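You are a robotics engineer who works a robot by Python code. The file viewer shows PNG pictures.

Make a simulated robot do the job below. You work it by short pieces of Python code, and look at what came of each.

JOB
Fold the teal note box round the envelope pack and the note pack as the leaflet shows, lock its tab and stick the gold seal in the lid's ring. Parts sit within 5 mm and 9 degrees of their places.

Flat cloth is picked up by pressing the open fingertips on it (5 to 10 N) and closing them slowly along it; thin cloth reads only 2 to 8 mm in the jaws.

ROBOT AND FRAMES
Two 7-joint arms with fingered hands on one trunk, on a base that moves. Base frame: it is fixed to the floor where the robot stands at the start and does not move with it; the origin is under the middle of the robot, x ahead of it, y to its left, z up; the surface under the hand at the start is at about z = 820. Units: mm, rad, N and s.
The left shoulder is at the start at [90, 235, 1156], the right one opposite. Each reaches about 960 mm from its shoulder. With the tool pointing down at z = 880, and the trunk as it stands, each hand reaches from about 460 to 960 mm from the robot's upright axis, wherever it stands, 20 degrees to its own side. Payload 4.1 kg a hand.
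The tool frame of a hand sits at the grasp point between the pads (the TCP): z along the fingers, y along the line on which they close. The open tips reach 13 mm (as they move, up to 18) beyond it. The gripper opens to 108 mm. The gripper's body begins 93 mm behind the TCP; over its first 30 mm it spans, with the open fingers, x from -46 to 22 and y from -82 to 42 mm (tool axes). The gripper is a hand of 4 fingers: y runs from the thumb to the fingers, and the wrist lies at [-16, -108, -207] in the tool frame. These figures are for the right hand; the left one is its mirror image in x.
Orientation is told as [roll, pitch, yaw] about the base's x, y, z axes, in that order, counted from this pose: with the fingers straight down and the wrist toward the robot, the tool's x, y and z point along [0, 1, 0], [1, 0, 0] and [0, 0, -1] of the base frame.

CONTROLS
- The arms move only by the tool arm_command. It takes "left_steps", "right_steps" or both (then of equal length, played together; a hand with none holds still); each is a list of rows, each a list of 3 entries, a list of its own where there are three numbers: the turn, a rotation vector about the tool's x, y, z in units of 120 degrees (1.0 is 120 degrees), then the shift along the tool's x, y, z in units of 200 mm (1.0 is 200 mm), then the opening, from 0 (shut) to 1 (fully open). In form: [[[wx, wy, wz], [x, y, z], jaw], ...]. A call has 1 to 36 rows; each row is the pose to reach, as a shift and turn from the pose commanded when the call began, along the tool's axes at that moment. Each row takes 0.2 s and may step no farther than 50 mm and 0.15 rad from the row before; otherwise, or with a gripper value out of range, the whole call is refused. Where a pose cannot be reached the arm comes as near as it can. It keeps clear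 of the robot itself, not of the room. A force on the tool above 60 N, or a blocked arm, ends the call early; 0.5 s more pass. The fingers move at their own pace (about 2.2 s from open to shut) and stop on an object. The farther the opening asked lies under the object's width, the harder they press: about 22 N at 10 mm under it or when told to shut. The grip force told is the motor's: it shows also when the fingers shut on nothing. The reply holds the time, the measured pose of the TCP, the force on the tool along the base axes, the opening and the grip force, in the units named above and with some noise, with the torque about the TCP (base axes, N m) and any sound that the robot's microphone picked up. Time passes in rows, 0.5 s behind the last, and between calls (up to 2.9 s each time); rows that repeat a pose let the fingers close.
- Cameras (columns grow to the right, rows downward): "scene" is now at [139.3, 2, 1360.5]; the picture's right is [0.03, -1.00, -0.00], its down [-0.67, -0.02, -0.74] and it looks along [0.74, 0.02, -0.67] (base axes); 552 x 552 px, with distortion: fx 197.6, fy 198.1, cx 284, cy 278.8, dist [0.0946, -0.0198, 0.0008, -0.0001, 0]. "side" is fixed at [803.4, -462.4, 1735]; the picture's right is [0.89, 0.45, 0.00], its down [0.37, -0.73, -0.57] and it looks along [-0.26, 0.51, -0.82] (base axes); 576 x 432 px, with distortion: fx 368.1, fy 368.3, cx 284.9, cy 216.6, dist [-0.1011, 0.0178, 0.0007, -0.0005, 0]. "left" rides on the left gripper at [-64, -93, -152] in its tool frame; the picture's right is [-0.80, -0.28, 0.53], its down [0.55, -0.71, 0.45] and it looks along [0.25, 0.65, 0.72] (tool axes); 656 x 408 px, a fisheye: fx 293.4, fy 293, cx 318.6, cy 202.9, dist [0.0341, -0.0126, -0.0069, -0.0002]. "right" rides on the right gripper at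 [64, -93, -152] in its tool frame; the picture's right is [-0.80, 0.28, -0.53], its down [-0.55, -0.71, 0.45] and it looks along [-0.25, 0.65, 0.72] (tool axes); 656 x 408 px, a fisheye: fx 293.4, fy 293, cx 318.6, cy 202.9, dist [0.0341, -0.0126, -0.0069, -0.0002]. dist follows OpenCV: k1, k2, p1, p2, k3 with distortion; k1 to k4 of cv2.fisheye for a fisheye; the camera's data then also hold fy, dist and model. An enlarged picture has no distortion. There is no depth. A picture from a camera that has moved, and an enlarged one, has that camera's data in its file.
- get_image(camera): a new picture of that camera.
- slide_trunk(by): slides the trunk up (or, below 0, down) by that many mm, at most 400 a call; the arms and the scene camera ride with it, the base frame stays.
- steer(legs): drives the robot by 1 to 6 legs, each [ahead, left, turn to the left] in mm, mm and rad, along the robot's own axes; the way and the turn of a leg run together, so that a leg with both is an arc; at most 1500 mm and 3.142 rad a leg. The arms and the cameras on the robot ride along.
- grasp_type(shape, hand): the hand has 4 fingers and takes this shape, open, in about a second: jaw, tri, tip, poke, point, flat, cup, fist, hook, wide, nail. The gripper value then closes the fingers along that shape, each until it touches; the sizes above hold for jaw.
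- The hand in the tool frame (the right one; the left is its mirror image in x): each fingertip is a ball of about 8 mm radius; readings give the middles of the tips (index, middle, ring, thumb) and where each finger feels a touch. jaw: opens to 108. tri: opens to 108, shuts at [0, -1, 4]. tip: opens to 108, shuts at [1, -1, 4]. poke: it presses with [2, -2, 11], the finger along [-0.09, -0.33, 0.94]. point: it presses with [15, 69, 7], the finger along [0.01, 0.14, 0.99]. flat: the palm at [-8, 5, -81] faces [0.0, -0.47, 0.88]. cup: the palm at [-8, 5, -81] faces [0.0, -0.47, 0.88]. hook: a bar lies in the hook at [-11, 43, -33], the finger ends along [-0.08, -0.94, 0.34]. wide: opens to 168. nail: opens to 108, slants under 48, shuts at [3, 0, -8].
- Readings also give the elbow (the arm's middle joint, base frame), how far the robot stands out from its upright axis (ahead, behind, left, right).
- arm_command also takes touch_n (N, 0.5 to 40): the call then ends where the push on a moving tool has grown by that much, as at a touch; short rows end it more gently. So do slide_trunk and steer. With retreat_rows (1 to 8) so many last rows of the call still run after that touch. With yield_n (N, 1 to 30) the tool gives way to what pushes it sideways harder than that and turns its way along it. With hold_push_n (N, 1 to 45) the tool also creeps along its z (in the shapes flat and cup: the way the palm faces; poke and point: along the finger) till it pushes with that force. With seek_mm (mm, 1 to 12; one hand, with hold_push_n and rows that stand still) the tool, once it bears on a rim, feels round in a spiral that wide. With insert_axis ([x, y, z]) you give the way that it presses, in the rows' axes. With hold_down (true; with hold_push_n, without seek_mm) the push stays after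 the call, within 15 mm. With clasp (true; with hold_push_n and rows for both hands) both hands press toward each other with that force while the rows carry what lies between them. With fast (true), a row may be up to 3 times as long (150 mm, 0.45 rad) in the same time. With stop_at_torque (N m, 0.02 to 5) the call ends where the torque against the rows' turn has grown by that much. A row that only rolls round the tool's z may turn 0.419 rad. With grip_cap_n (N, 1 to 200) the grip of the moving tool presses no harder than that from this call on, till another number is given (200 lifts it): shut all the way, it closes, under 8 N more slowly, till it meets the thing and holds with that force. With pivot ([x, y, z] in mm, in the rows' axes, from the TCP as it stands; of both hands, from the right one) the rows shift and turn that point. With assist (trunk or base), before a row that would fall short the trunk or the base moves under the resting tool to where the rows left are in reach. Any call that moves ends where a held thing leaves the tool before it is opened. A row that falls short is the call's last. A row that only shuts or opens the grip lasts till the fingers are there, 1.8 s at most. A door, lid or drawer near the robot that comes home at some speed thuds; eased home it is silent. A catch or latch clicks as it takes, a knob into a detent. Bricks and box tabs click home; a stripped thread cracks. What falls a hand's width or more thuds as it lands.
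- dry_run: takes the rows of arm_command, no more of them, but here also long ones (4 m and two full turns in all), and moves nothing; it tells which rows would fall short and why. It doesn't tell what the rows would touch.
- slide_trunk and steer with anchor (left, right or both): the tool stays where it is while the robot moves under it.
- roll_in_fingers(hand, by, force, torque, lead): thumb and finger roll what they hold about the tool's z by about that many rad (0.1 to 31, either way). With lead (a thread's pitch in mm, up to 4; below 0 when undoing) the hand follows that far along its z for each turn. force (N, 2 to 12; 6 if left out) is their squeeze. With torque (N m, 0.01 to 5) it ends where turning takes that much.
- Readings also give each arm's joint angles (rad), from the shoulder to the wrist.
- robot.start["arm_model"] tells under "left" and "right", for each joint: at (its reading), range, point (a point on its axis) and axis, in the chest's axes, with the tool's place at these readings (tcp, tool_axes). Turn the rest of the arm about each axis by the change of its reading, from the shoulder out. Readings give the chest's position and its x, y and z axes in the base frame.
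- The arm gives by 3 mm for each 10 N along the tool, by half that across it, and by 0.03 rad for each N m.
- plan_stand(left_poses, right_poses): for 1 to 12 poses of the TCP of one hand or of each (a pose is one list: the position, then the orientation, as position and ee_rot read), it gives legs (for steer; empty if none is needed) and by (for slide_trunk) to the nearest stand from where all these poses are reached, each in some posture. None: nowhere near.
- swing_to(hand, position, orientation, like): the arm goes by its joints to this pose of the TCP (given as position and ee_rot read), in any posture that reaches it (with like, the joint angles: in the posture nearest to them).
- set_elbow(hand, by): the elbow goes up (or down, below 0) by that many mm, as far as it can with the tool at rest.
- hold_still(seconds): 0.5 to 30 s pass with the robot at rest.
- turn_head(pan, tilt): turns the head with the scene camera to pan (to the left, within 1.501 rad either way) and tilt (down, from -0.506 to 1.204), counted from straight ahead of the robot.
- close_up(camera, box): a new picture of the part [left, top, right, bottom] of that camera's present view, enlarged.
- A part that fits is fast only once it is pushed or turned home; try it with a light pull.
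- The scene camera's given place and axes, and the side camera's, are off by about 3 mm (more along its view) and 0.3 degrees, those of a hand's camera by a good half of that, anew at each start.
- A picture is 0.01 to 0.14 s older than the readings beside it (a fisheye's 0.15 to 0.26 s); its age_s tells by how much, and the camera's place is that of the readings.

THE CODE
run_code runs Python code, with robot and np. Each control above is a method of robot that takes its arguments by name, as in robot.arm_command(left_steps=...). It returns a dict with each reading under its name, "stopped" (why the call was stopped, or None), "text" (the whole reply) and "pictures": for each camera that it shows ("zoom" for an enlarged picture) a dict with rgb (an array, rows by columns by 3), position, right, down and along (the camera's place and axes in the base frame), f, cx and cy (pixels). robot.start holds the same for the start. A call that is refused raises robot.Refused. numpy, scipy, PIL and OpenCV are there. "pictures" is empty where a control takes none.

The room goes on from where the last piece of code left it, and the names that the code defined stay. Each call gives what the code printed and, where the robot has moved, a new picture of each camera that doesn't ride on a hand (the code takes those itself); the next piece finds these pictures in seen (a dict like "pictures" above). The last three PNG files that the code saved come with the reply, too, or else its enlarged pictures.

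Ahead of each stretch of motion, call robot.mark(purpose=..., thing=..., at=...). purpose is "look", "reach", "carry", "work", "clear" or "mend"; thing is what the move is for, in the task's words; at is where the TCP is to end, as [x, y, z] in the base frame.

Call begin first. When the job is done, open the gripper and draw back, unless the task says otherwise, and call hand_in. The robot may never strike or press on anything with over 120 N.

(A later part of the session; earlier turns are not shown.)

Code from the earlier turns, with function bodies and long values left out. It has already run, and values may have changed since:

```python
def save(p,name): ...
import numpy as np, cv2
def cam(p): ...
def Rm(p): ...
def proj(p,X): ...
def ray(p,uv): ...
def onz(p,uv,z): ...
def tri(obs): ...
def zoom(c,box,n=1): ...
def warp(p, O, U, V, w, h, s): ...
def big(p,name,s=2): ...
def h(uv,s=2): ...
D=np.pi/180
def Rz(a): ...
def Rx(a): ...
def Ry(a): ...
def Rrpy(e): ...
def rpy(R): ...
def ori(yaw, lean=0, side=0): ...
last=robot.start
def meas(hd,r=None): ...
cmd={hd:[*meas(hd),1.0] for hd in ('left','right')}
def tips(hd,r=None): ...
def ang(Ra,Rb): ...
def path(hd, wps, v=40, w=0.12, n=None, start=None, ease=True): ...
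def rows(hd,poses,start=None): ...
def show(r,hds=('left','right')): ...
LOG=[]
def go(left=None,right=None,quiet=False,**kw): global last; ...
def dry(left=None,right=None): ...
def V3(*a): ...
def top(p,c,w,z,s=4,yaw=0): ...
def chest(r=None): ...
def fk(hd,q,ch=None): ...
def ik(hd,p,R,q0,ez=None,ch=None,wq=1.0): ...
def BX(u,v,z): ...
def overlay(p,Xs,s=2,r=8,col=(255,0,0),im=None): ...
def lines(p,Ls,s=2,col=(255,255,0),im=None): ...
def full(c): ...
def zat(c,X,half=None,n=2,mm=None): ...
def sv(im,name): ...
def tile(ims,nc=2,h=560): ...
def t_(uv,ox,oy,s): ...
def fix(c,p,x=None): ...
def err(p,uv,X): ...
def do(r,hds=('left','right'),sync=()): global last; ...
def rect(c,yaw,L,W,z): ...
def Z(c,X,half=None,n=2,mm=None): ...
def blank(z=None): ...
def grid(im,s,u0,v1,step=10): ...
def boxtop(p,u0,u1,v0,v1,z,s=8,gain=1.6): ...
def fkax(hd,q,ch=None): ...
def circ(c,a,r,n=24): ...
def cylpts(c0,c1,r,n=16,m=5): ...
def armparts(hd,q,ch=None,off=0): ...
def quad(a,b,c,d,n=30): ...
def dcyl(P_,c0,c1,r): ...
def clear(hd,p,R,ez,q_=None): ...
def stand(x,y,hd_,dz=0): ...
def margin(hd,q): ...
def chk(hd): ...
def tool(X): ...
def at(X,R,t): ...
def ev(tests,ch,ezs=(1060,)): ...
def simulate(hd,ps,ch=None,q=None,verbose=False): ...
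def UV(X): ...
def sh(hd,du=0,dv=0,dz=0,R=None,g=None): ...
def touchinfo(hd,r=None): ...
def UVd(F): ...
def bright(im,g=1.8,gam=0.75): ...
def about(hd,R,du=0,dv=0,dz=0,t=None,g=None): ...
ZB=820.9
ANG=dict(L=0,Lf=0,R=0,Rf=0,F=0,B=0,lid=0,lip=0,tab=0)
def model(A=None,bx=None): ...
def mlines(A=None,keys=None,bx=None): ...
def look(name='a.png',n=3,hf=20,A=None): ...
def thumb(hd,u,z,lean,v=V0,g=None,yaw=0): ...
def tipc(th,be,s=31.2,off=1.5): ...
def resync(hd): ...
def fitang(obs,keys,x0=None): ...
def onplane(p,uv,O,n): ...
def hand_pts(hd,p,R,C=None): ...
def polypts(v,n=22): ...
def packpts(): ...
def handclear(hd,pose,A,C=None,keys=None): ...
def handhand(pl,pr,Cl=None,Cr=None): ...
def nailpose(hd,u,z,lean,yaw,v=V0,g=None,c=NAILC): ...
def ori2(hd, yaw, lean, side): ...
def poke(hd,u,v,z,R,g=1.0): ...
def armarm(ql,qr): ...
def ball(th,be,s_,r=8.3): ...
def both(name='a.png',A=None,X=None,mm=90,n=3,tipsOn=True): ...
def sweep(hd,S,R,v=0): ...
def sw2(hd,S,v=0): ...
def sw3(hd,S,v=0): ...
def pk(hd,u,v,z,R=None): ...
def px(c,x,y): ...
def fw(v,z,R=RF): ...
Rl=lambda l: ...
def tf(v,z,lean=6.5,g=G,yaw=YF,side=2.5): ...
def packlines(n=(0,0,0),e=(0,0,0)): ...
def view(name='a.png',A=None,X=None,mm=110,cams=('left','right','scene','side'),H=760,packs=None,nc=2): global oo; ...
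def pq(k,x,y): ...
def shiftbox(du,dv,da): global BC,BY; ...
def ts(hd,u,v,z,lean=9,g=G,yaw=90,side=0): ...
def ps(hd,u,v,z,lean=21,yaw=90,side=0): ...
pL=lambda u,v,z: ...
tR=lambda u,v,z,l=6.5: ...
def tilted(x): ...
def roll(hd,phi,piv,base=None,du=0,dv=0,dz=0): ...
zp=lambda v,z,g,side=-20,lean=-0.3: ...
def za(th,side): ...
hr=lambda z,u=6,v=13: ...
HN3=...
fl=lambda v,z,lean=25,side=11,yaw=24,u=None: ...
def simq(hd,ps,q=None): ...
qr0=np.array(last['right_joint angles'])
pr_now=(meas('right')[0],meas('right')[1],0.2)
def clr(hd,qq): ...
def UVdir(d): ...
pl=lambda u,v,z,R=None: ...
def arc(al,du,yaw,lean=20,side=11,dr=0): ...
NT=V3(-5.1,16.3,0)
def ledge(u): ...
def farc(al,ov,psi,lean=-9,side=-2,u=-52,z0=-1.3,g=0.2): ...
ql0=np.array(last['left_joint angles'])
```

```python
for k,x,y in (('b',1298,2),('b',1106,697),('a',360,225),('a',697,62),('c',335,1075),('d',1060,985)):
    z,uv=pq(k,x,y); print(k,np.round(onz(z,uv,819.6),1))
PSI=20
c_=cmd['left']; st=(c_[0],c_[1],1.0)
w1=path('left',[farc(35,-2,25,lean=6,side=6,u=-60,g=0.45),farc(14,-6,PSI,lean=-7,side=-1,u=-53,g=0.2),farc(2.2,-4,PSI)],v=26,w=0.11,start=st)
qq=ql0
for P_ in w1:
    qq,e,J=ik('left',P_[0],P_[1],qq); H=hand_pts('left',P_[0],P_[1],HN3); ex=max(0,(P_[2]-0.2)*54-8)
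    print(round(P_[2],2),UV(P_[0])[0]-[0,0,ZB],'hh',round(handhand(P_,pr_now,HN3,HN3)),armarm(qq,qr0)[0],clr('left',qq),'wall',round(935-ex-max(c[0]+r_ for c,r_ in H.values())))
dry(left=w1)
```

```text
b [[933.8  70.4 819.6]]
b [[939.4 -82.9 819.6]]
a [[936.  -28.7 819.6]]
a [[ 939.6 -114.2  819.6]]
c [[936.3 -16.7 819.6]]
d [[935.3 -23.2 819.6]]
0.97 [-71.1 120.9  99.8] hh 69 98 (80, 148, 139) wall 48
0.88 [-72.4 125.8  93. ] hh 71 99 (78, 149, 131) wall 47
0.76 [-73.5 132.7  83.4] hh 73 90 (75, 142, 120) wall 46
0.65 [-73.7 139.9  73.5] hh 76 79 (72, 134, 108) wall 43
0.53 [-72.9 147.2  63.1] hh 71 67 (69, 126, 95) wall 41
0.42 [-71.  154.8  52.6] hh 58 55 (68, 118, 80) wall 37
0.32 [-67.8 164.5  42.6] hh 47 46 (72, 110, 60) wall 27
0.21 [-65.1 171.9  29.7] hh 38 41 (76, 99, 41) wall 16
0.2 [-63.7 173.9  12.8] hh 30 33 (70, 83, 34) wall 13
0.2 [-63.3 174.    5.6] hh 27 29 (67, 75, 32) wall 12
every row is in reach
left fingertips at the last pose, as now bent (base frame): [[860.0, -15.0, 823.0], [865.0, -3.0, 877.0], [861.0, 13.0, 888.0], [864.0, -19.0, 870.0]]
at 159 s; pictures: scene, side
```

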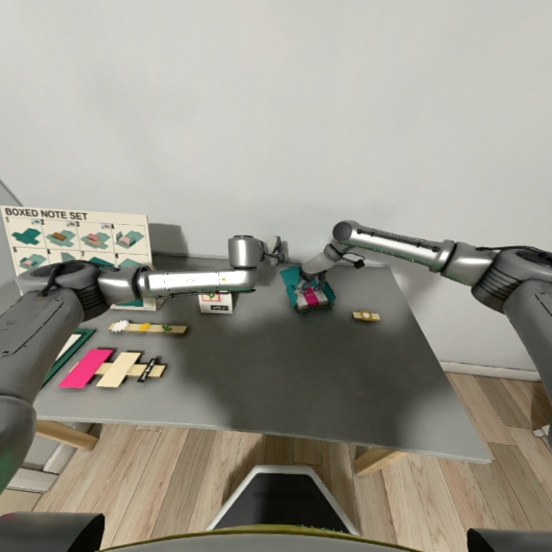

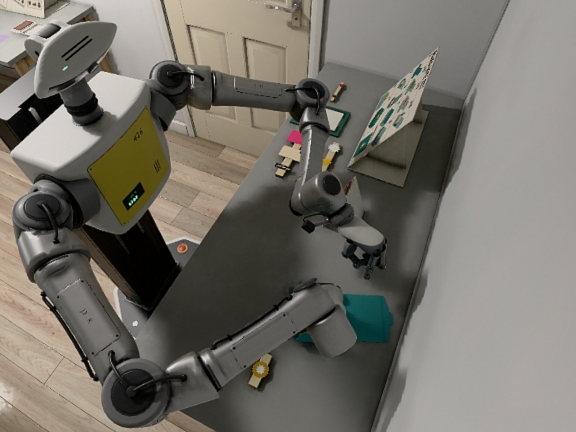

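```python
w1=path('left',[farc(35,-2,25,lean=6,side=6,u=-60,g=0.2),farc(14,-6,PSI,lean=-7,side=-1,u=-53,g=0.2),farc(2.4,-4,PSI)],n=12,start=(c_[0],c_[1],0.3))
w1=[(p,R,0.2) for p,R,g in w1]
robot.mark(purpose='mend',thing='lid of the note box',at=[float(x) for x in w1[-1][0]])
r=do(robot.grasp_type(shape='nail',hand='left'),('left',))
r=go(left=w1); touchinfo('left')
print(UV(meas('left')[0]+meas('left')[1]@NT)-[0,0,ZB])
view('a.png',X=BX(-52,180,825),mm=[28,32],cams=('left','side'),H=800,nc=2)
```

```text
t 159.9 stopped: None
left p [806.2, -26.0, 921.8] rpy [-15.9 -19.5  -1.3] F [-0.2, -0.8, -0.1] open 103.1 grip 0.1 elb [468.7, 345.8, 1059.3]
   tips [[0.1, 56.0, 5.3], [9.7, -4.8, -51.2], [26.5, -8.2, -60.3], [6.7, -59.4, 3.3]] err [-0.5  0.1 -1.1] 0.28 q [1.134, 0.778, -1.288, 1.897, 0.307, -1.004, 1.637]
  > right_touch: [[4.8, 16.0, -0.5], -, -, [6.4, -14.9, 0.1]]
t 162.8 stopped: None
left p [862.6, -13.5, 826.6] rpy [1.7 8.7 3.2] F [0.2, -0.4, 1.4] open 21.0 grip 0.1 elb [533.4, 223.1, 1104.1]
   tips [[-1.7, 18.9, -7.0], [9.7, -4.8, -51.2], [26.5, -8.2, -60.3], [-0.2, -19.2, -8.7]] err [ 2.7 -2.2 -0.2] 0.44 q [1.377, 0.492, -1.459, 1.318, 1.014, -1.141, 1.222]
  > right_touch: [[5.1, 16.0, -0.1], -, -, [5.2, -15.3, 0.7]]
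  > left joints allow a turn about the tool's z of: [1.222, -0.873]
left tips uv [[-51.6, 193.6, 830.6], [-65.7, 158.9, 838.1]] touch None F(u,v,z) [0.45 0.03 1.4 ]
[[-49.9 189.1   3.1]]
at 163 s; pictures: scene, side, a.png
```

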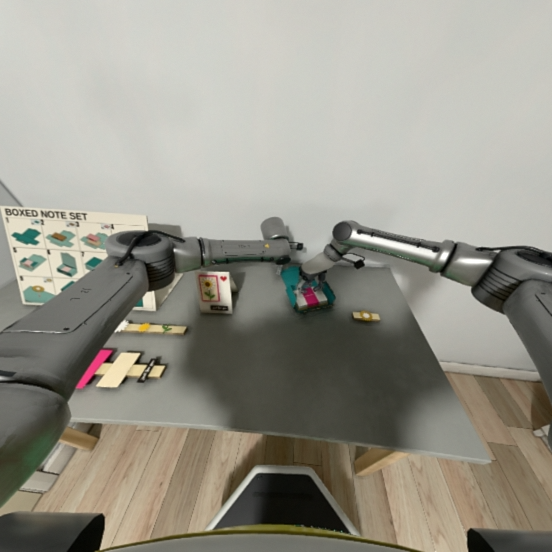

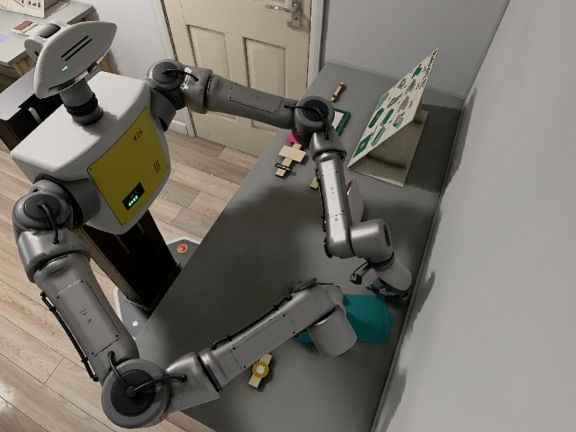

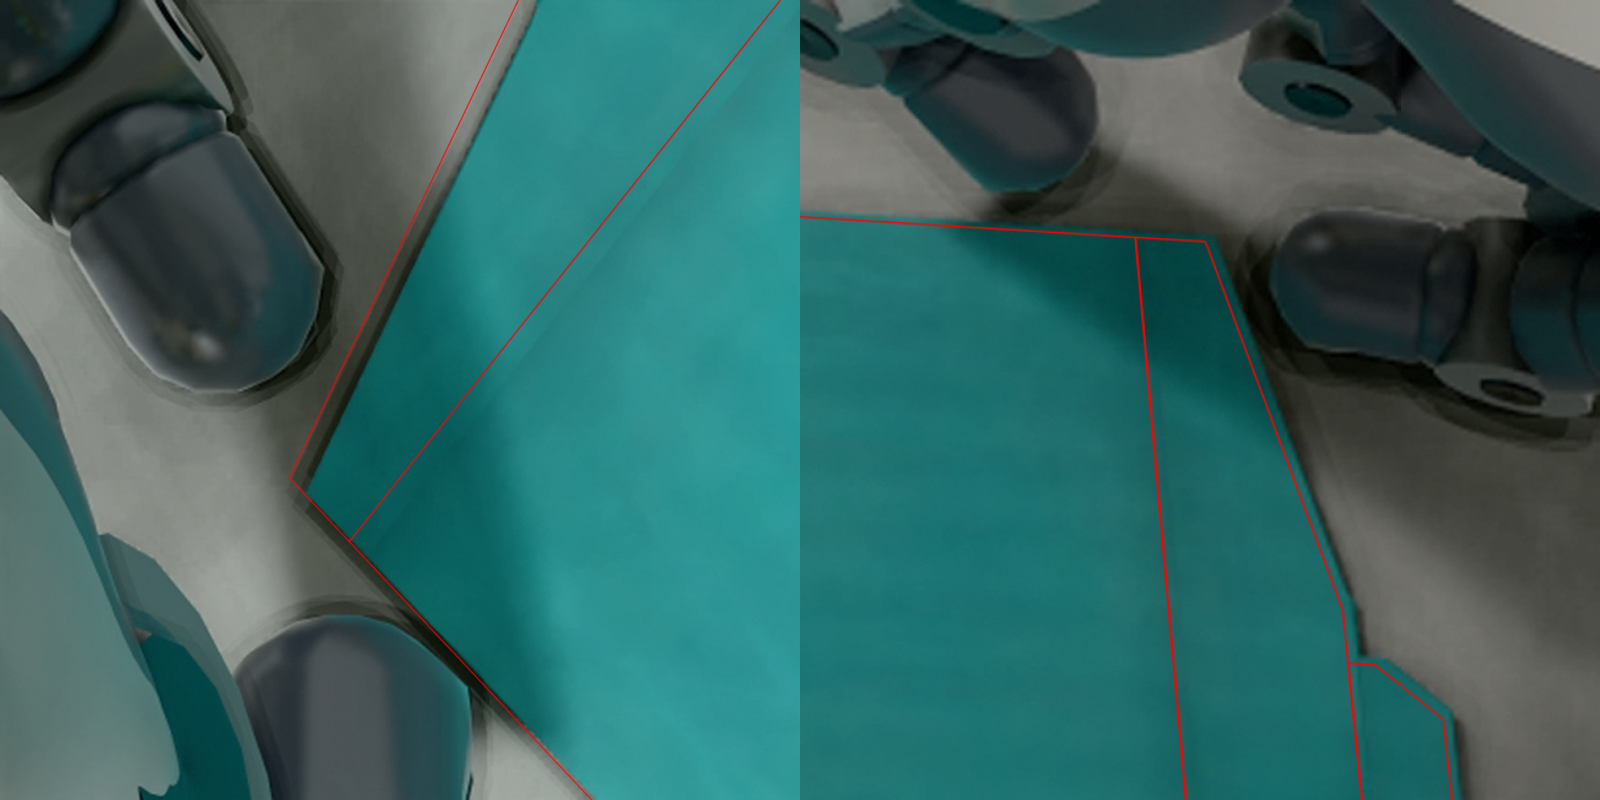

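```python
w=[farc(0,-3.6,PSI,z0=-0.2),farc(0,-2.6,PSI,z0=-2.4),farc(0,-0.5,PSI,z0=-2.5),farc(0,2,PSI,z0=-2.5),farc(0,4.3,PSI,z0=-2.5)]; w+= [w[-1]]*2
robot.mark(purpose='work',thing='lid of the note box',at=[float(x) for x in w[-1][0]])
r=go(left=w); touchinfo('left'); touchinfo('right')
print(UV(meas('left')[0]+meas('left')[1]@NT)-[0,0,ZB])
view('a.png',X=BX(-52,180,825),mm=[28,32],cams=('left','side'),H=800,nc=2)
```

```text
t 164.7 stopped: None
left p [856.5, -16.2, 824.2] rpy [1.6 8.4 3.6] F [4.7, 4.6, 7.7] open 22.8 grip 0.1 elb [535.0, 223.3, 1100.0]
   tips [[-1.2, 20.7, -6.7], [9.7, -4.8, -51.2], [26.5, -8.2, -60.3], [-0.2, -19.2, -8.7]] err [3.1 0.2 3.1] 0.78 q [1.368, 0.494, -1.459, 1.342, 0.988, -1.15, 1.253]
  > left_mean force: [3.98, 4.96, 7.0]
  > left_touch: [[-4.1, 17.7, 1.0], -, -, -]
  > right_mean force: [0.15, -1.1, 20.64]
  > right_touch: [[4.9, 16.0, 0.1], -, -, [5.8, -14.8, -0.3]]
  > left joints allow a turn about the tool's z of: [1.396, -0.873]
left tips uv [[-51.6, 188.7, 827.8], [-65.6, 152.1, 835.6]] touch [[-4.1, 17.7, 1.0], None, None, None] F(u,v,z) [-3.    5.61  7.  ]
right tips uv [[-12.6, 12.4, 855.4], [24.4, 13.3, 856.7]] touch [[4.9, 16.0, 0.1], None, None, [5.8, -14.8, -0.3]] F(u,v,z) [ 1.07 -0.29 20.64]
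[[-49.9 182.5   0.8]]
at 165 s; pictures: scene, side, a.png
```

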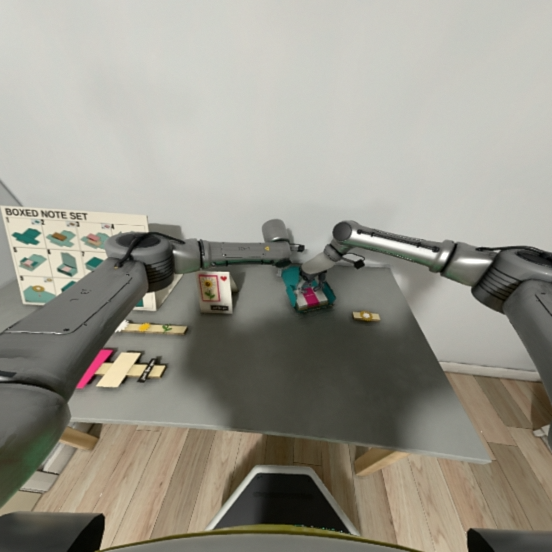

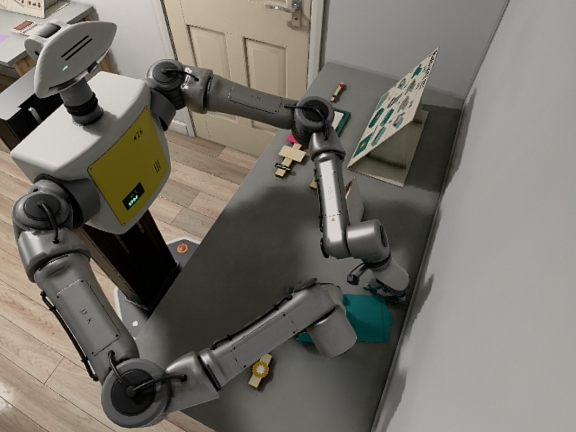

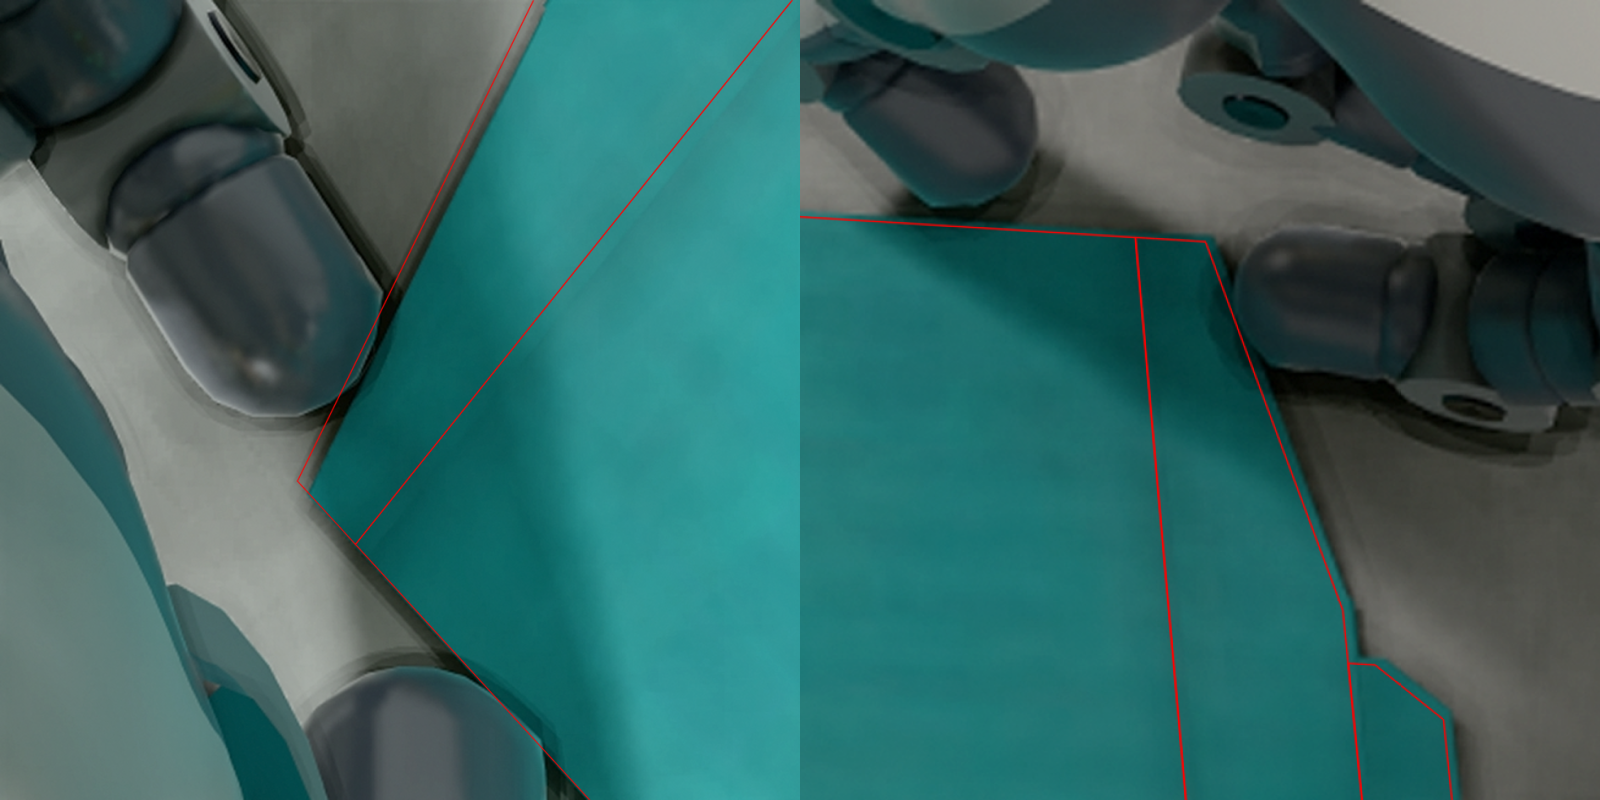

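```python
def farc2(al,ov,psi=20,lean=-9,side=-2,u=-52.7,z0=0.6,g=0.2):
    return farc(al,ov,psi,lean,side,u,z0,g)
als=[1,2.5,5,8.5,13,18,23.5,29,34.5,39.5,43.5,46]
w=[farc2(0,4.0,z0=-0.6),farc2(0,3.9,z0=0.9)]+[farc2(a,3.9,lean=-9+6*a/46) for a in als]
simulate('left',w)
robot.mark(purpose='work',thing='lid of the note box',at=[float(x) for x in w[-1][0]])
r=go(left=w); touchinfo('left'); touchinfo('right')
print(UV(meas('left')[0]+meas('left')[1]@NT)-[0,0,ZB])
view('a.png',A={'B':0,'lid':46},X=[BX(-40,130,875),BX(0,110,860),BX(0,70,860),BX(0,90,860)],mm=[80,110,130,110])
```

```text
left 14 rows; min card,leaf,low,wall,margin,-err [ 68.44 199.42  72.05  38.89   0.74  -0.  ] end [115. 205. 143.  80.] [ 1.43  0.59 -1.43  1.59  0.92 -1.26  1.39] [ 527.  252. 1134.]
t 168.0 stopped: None
left p [827.0, -26.9, 897.1] rpy [1.8 2.5 3.4] F [2.1, 2.5, 3.3] open 20.4 grip 0.0 elb [523.1, 253.7, 1137.7]
   tips [[-2.1, 15.8, -7.6], [9.7, -4.8, -51.2], [26.5, -8.2, -60.3], [-0.2, -19.2, -8.7]] err [2.  0.6 2.5] 0.54 q [1.419, 0.597, -1.422, 1.611, 0.899, -1.274, 1.401]
  > left_touch: [[-4.7, 12.9, -0.9], -, -, -]
  > right_touch: [[4.4, 16.2, 0.2], -, -, [5.7, -14.8, -0.1]]
  > left joints allow a turn about the tool's z of: [1.92, -0.873]
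left tips uv [[-54.1, 152.0, 903.9], [-67.7, 119.8, 906.6]] touch [[-4.7, 12.9, -0.9], None, None, None] F(u,v,z) [-1.48  2.91  3.3 ]
right tips uv [[-12.6, 12.1, 855.5], [24.4, 13.0, 856.7]] touch [[4.4, 16.2, 0.2], None, None, [5.7, -14.8, -0.1]] F(u,v,z) [ 0.65 -1.04 20.  ]
[[-51.5 151.3  75.3]]
at 168 s; pictures: scene, side, a.png
```

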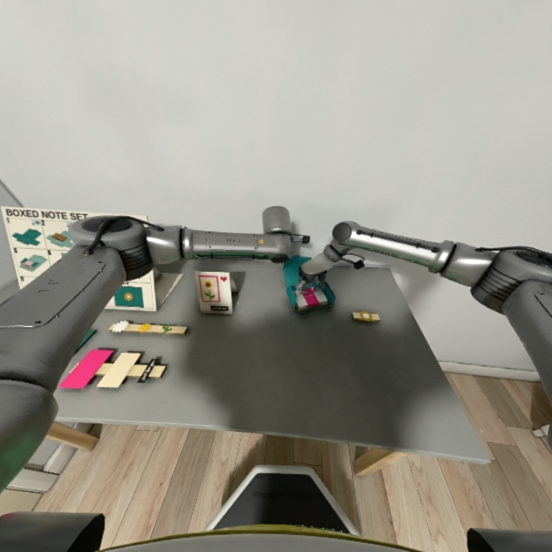

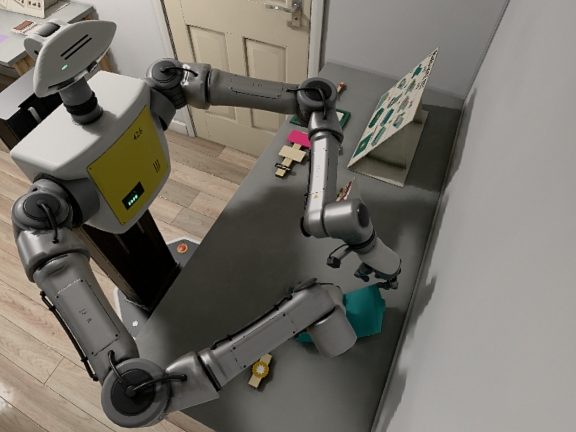

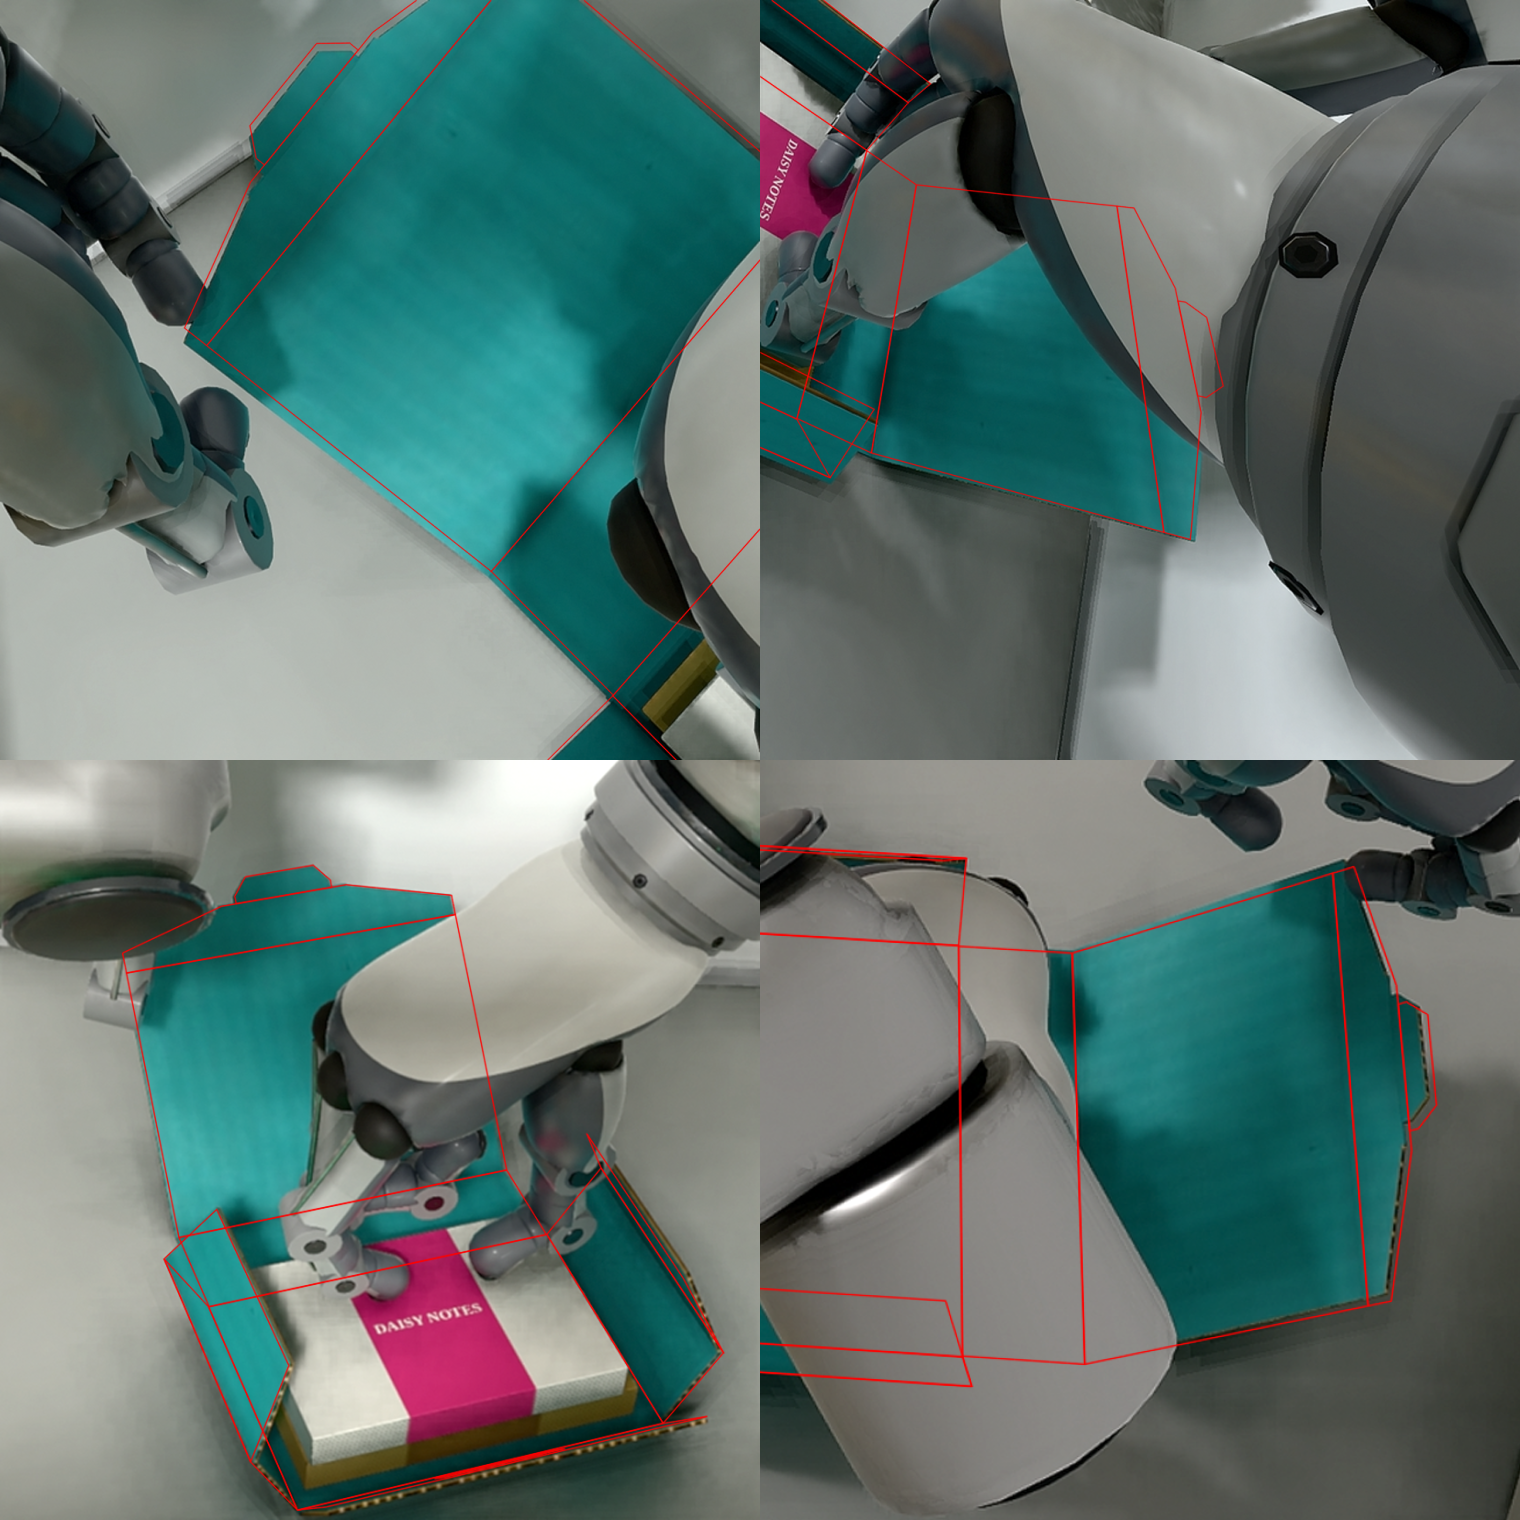

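```python
qq=np.array(last['left_joint angles']); qr0=np.array(last['right_joint angles'])
als=[48,52,57,63,69,75,81,86,90,92]
fa=lambda a,ov=3.7: farc2(a,ov,psi=20+6*(a-46)/46,lean=-3+9*(a-46)/46,side=-2+8*(a-46)/46)
for a in als:
    P_=fa(a); qq,e,J=ik('left',P_[0],P_[1],qq)
    print(a,'hh',round(handhand(P_,pr_now,HN3,HN3)),armarm(qq,qr0),clr('left',qq),round(float(margin('left',qq)),2),handclear('right',pr_now,{'lid':a+2},HN3,keys=('lid','lip','tab')))
view('a.png',A={'B':0,'lid':47},X=BX(0,-10,840),mm=[70,70],cams=('scene','right'),H=900,packs=())
```

```text
48 hh 52 (48, 'cam', 'fend') (115, 145, 83) 0.74 rPIP 62.7 | pack idx 0.3 | low 28.0
52 hh 57 (45, 'cam', 'fend') (117, 149, 89) 0.74 rPIP 60.4 | pack idx 0.3 | low 28.0
57 hh 57 (43, 'cam', 'fend') (120, 153, 98) 0.74 rPIP 57.1 | pack idx 0.3 | low 28.0
63 hh 56 (44, 'cam', 'fend') (123, 158, 109) 0.74 rPIP 52.4 | pack idx 0.3 | low 28.0
69 hh 55 (48, 'cam', 'fend') (126, 161, 120) 0.73 rPIP 47.0 | pack idx 0.3 | low 28.0
75 hh 54 (54, 'cam', 'fend') (129, 163, 131) 0.68 rPIP 41.0 | pack idx 0.3 | low 28.0
81 hh 53 (60, 'cam', 'fend') (131, 164, 143) 0.63 rPIP 34.5 | pack idx 0.3 | low 28.0
86 hh 49 (58, 'palm', 'palm') (133, 164, 152) 0.6 palm 26.9 | pack idx 0.3 | low 28.0
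90 hh 46 (56, 'palm', 'palm') (134, 164, 160) 0.57 palm 19.0 | pack idx 0.3 | low 28.0
92 hh 45 (55, 'palm', 'palm') (134, 163, 164) 0.56 palm 15.1 | pack idx 0.3 | low 28.0
at 168 s; pictures: a.png
```

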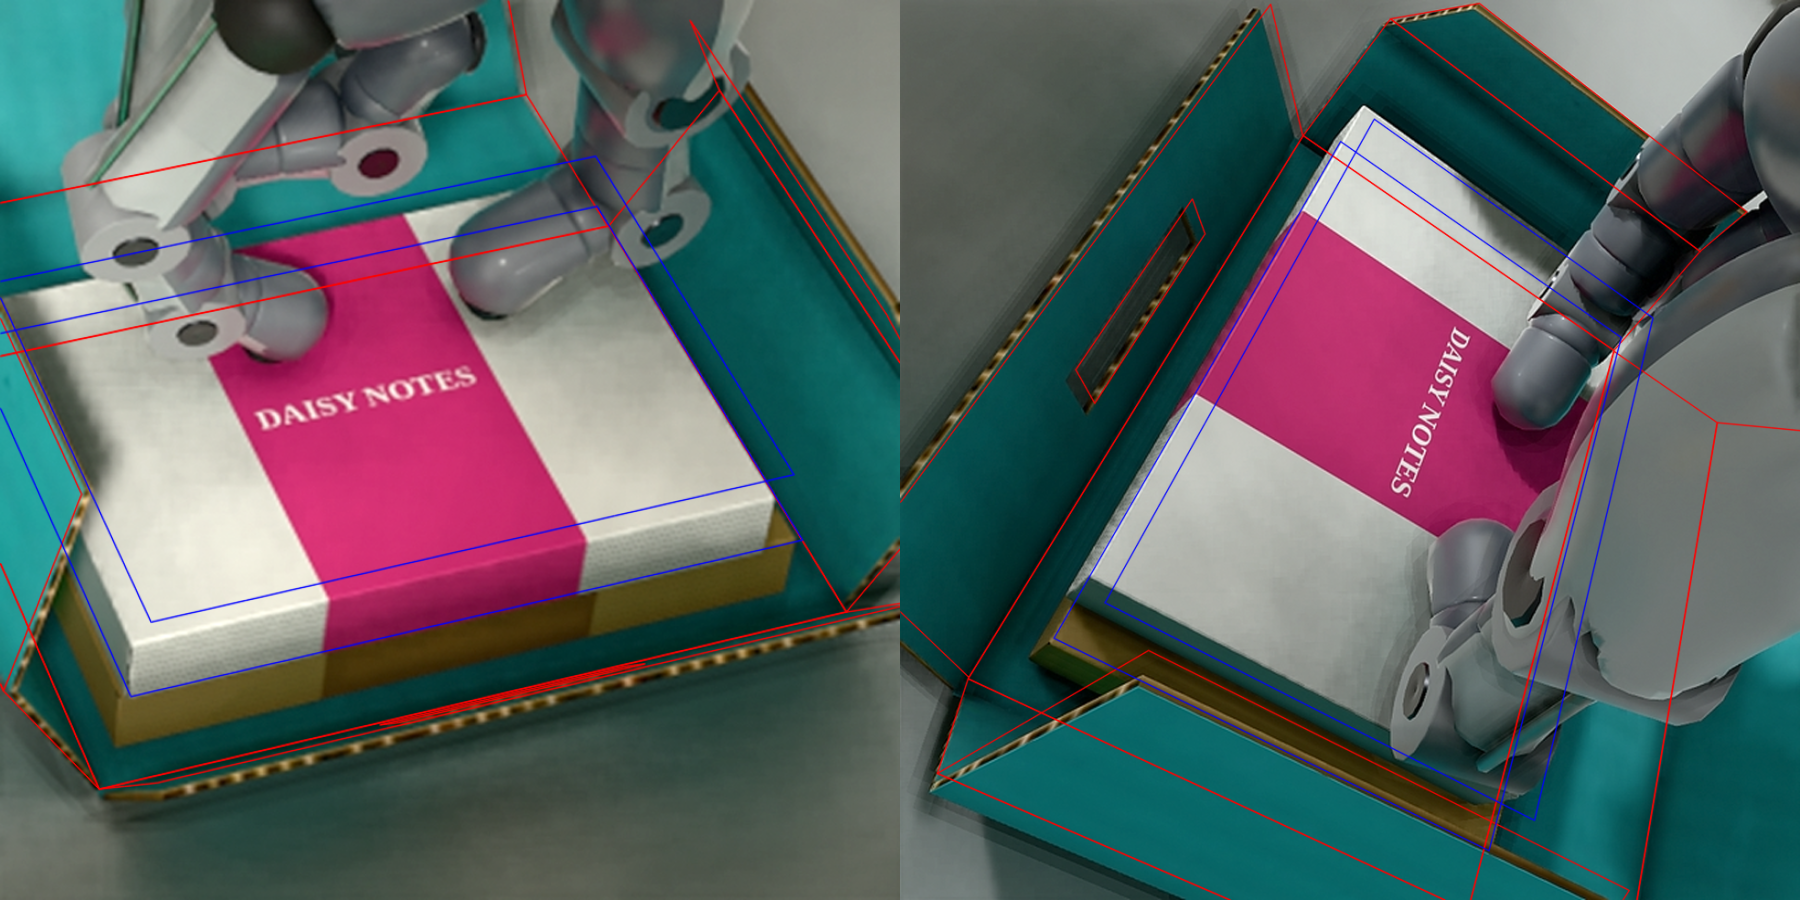

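```python
w=[fa(a) for a in als]
robot.mark(purpose='work',thing='lid of the note box',at=[float(x) for x in w[-1][0]])
r=go(left=w); touchinfo('left'); touchinfo('right')
print(UV(meas('left')[0]+meas('left')[1]@NT)-[0,0,ZB])
ANG['F']=49
view('a.png',A={'B':0,'lid':92},X=[BX(-30,80,900),BX(30,80,870),BX(0,70,870),BX(0,80,880)],mm=[80,110,130,110])
```

```text
t 170.6 stopped: None
left p [758.5, -55.1, 919.6] rpy [-6.  -6.  -2.3] F [0.3, 0.2, 1.7] open 21.8 grip 0.0 elb [504.5, 307.8, 1120.4]
   tips [[-2.3, 17.8, -8.1], [9.7, -4.8, -51.2], [26.5, -8.2, -60.3], [-0.2, -19.2, -8.7]] err [ 0.1 -0.5  0.1] 0.09 q [1.332, 0.719, -1.389, 1.967, 0.654, -1.264, 1.6]
  > left_touch: [[-5.0, 13.6, -2.6], -, -, -]
  > right_touch: [[5.2, 15.7, 0.0], -, -, [7.0, -14.0, 0.0]]
  > left joints allow a turn about the tool's z of: [1.047, -1.745]
left tips uv [[-54.2, 78.2, 929.7], [-71.9, 45.8, 926.2]] touch [[-5.0, 13.6, -2.6], None, None, None] F(u,v,z) [-0.07  0.35  1.7 ]
right tips uv [[-12.6, 11.9, 855.6], [24.4, 13.1, 856.5]] touch [[5.2, 15.7, 0.0], None, None, [7.0, -14.0, 0.0]] F(u,v,z) [-0.33 -0.51 20.7 ]
[[-51.2  76.  100.9]]
at 171 s; pictures: scene, side, a.png
```

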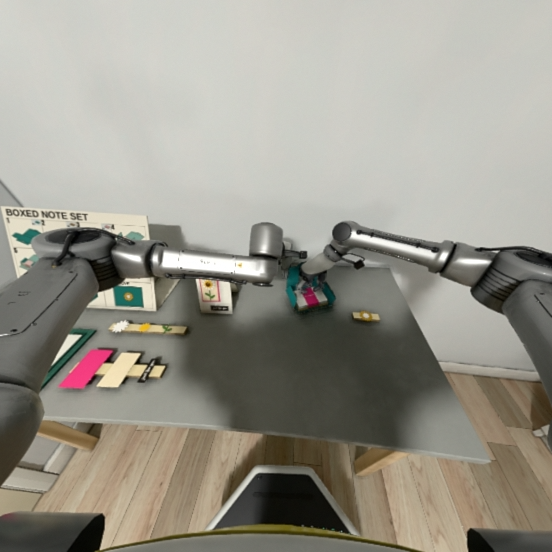

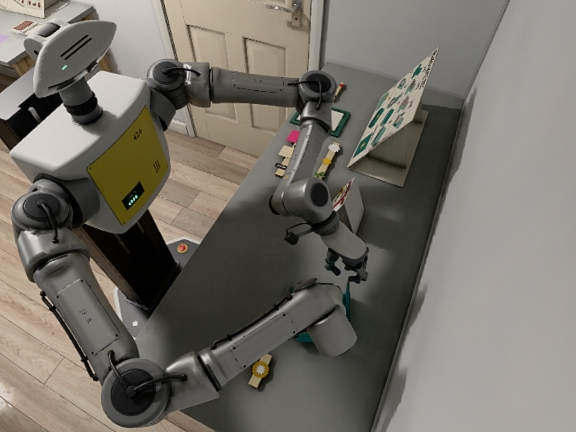

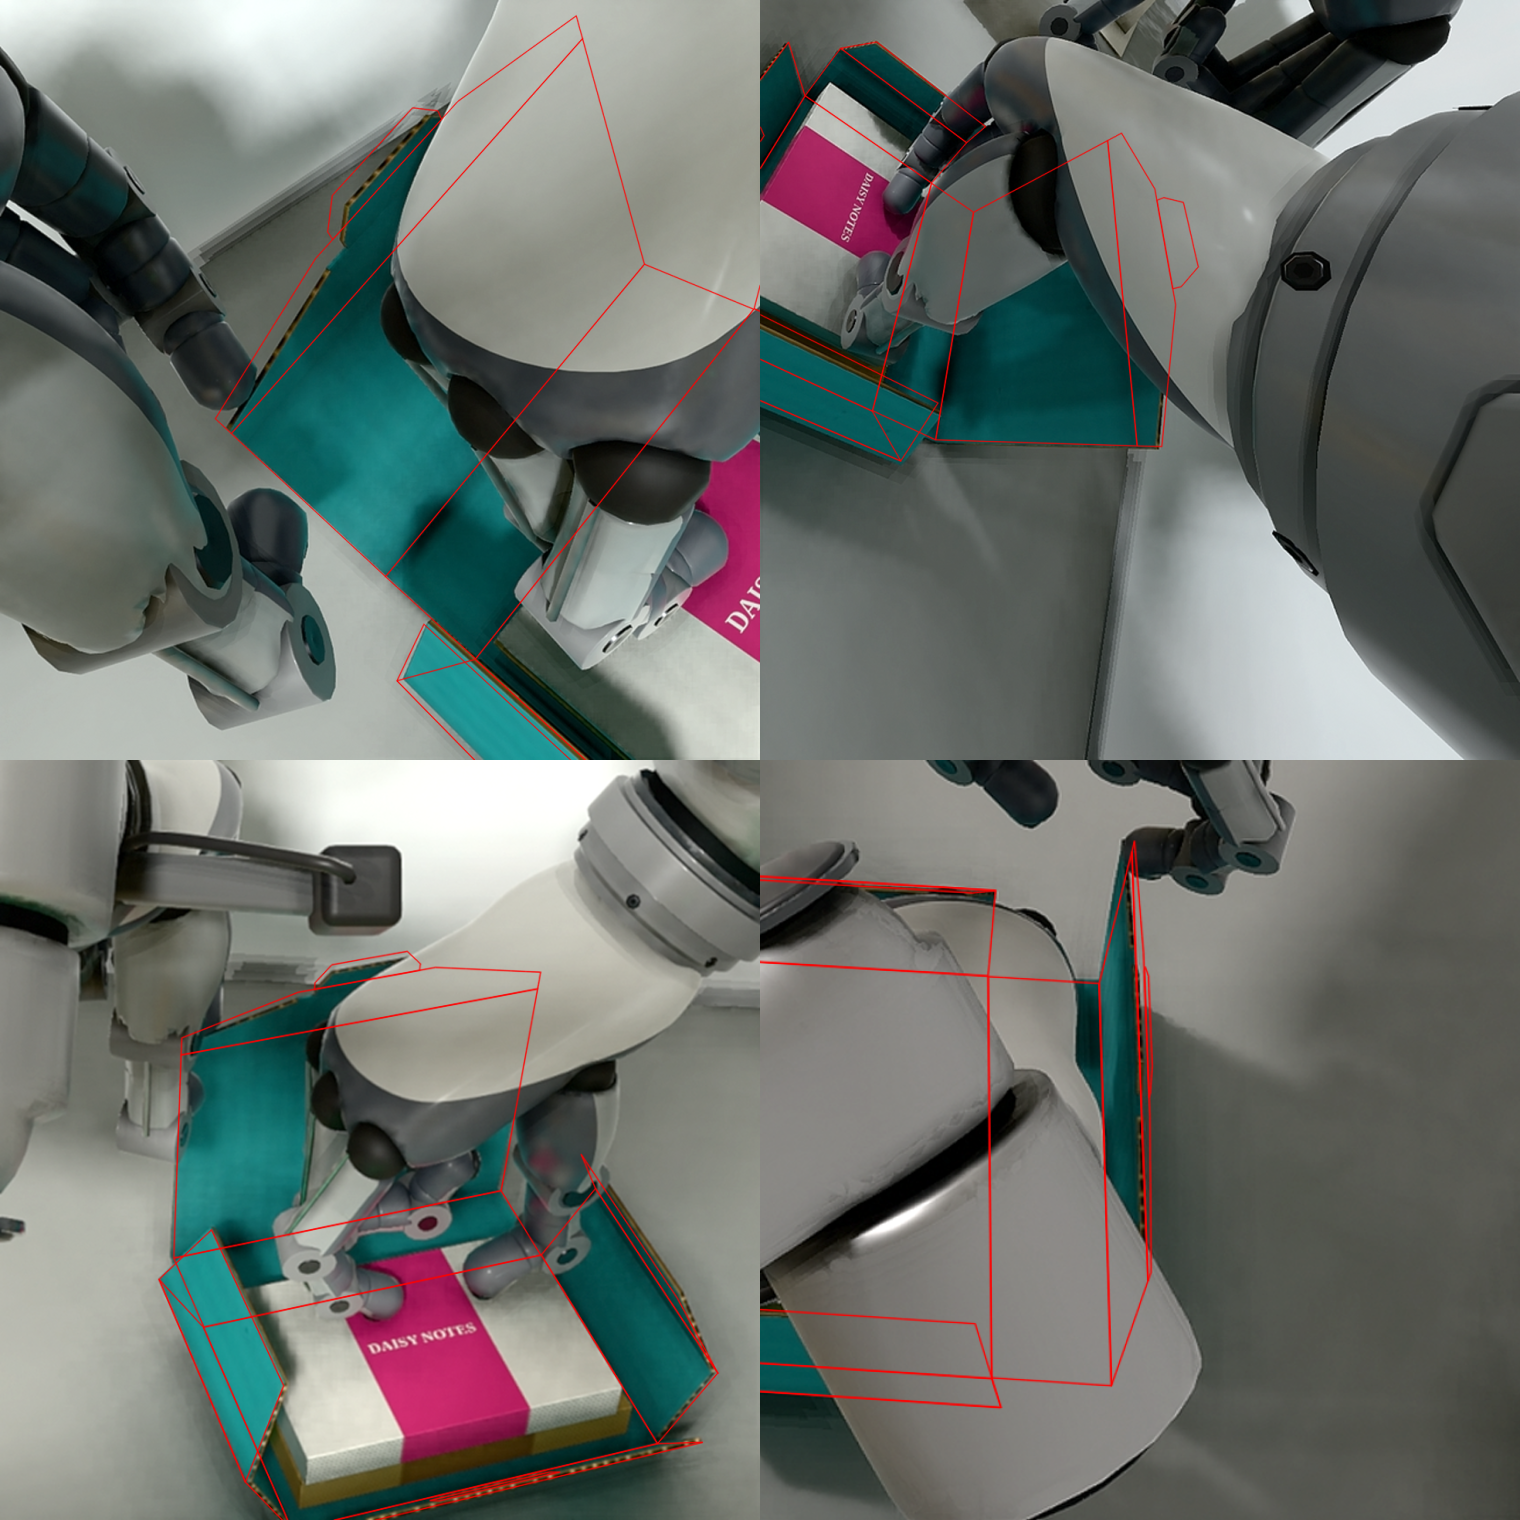

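```python
view('a.png',A={'B':0,'lid':94},X=[BX(-30,75,930),BX(-30,75,930),BX(-20,75,930),BX(-55,75,925)],mm=[40,45,45,16],cams=('left','side','scene','side'),H=800)
```

```text
at 171 s; pictures: a.png
```

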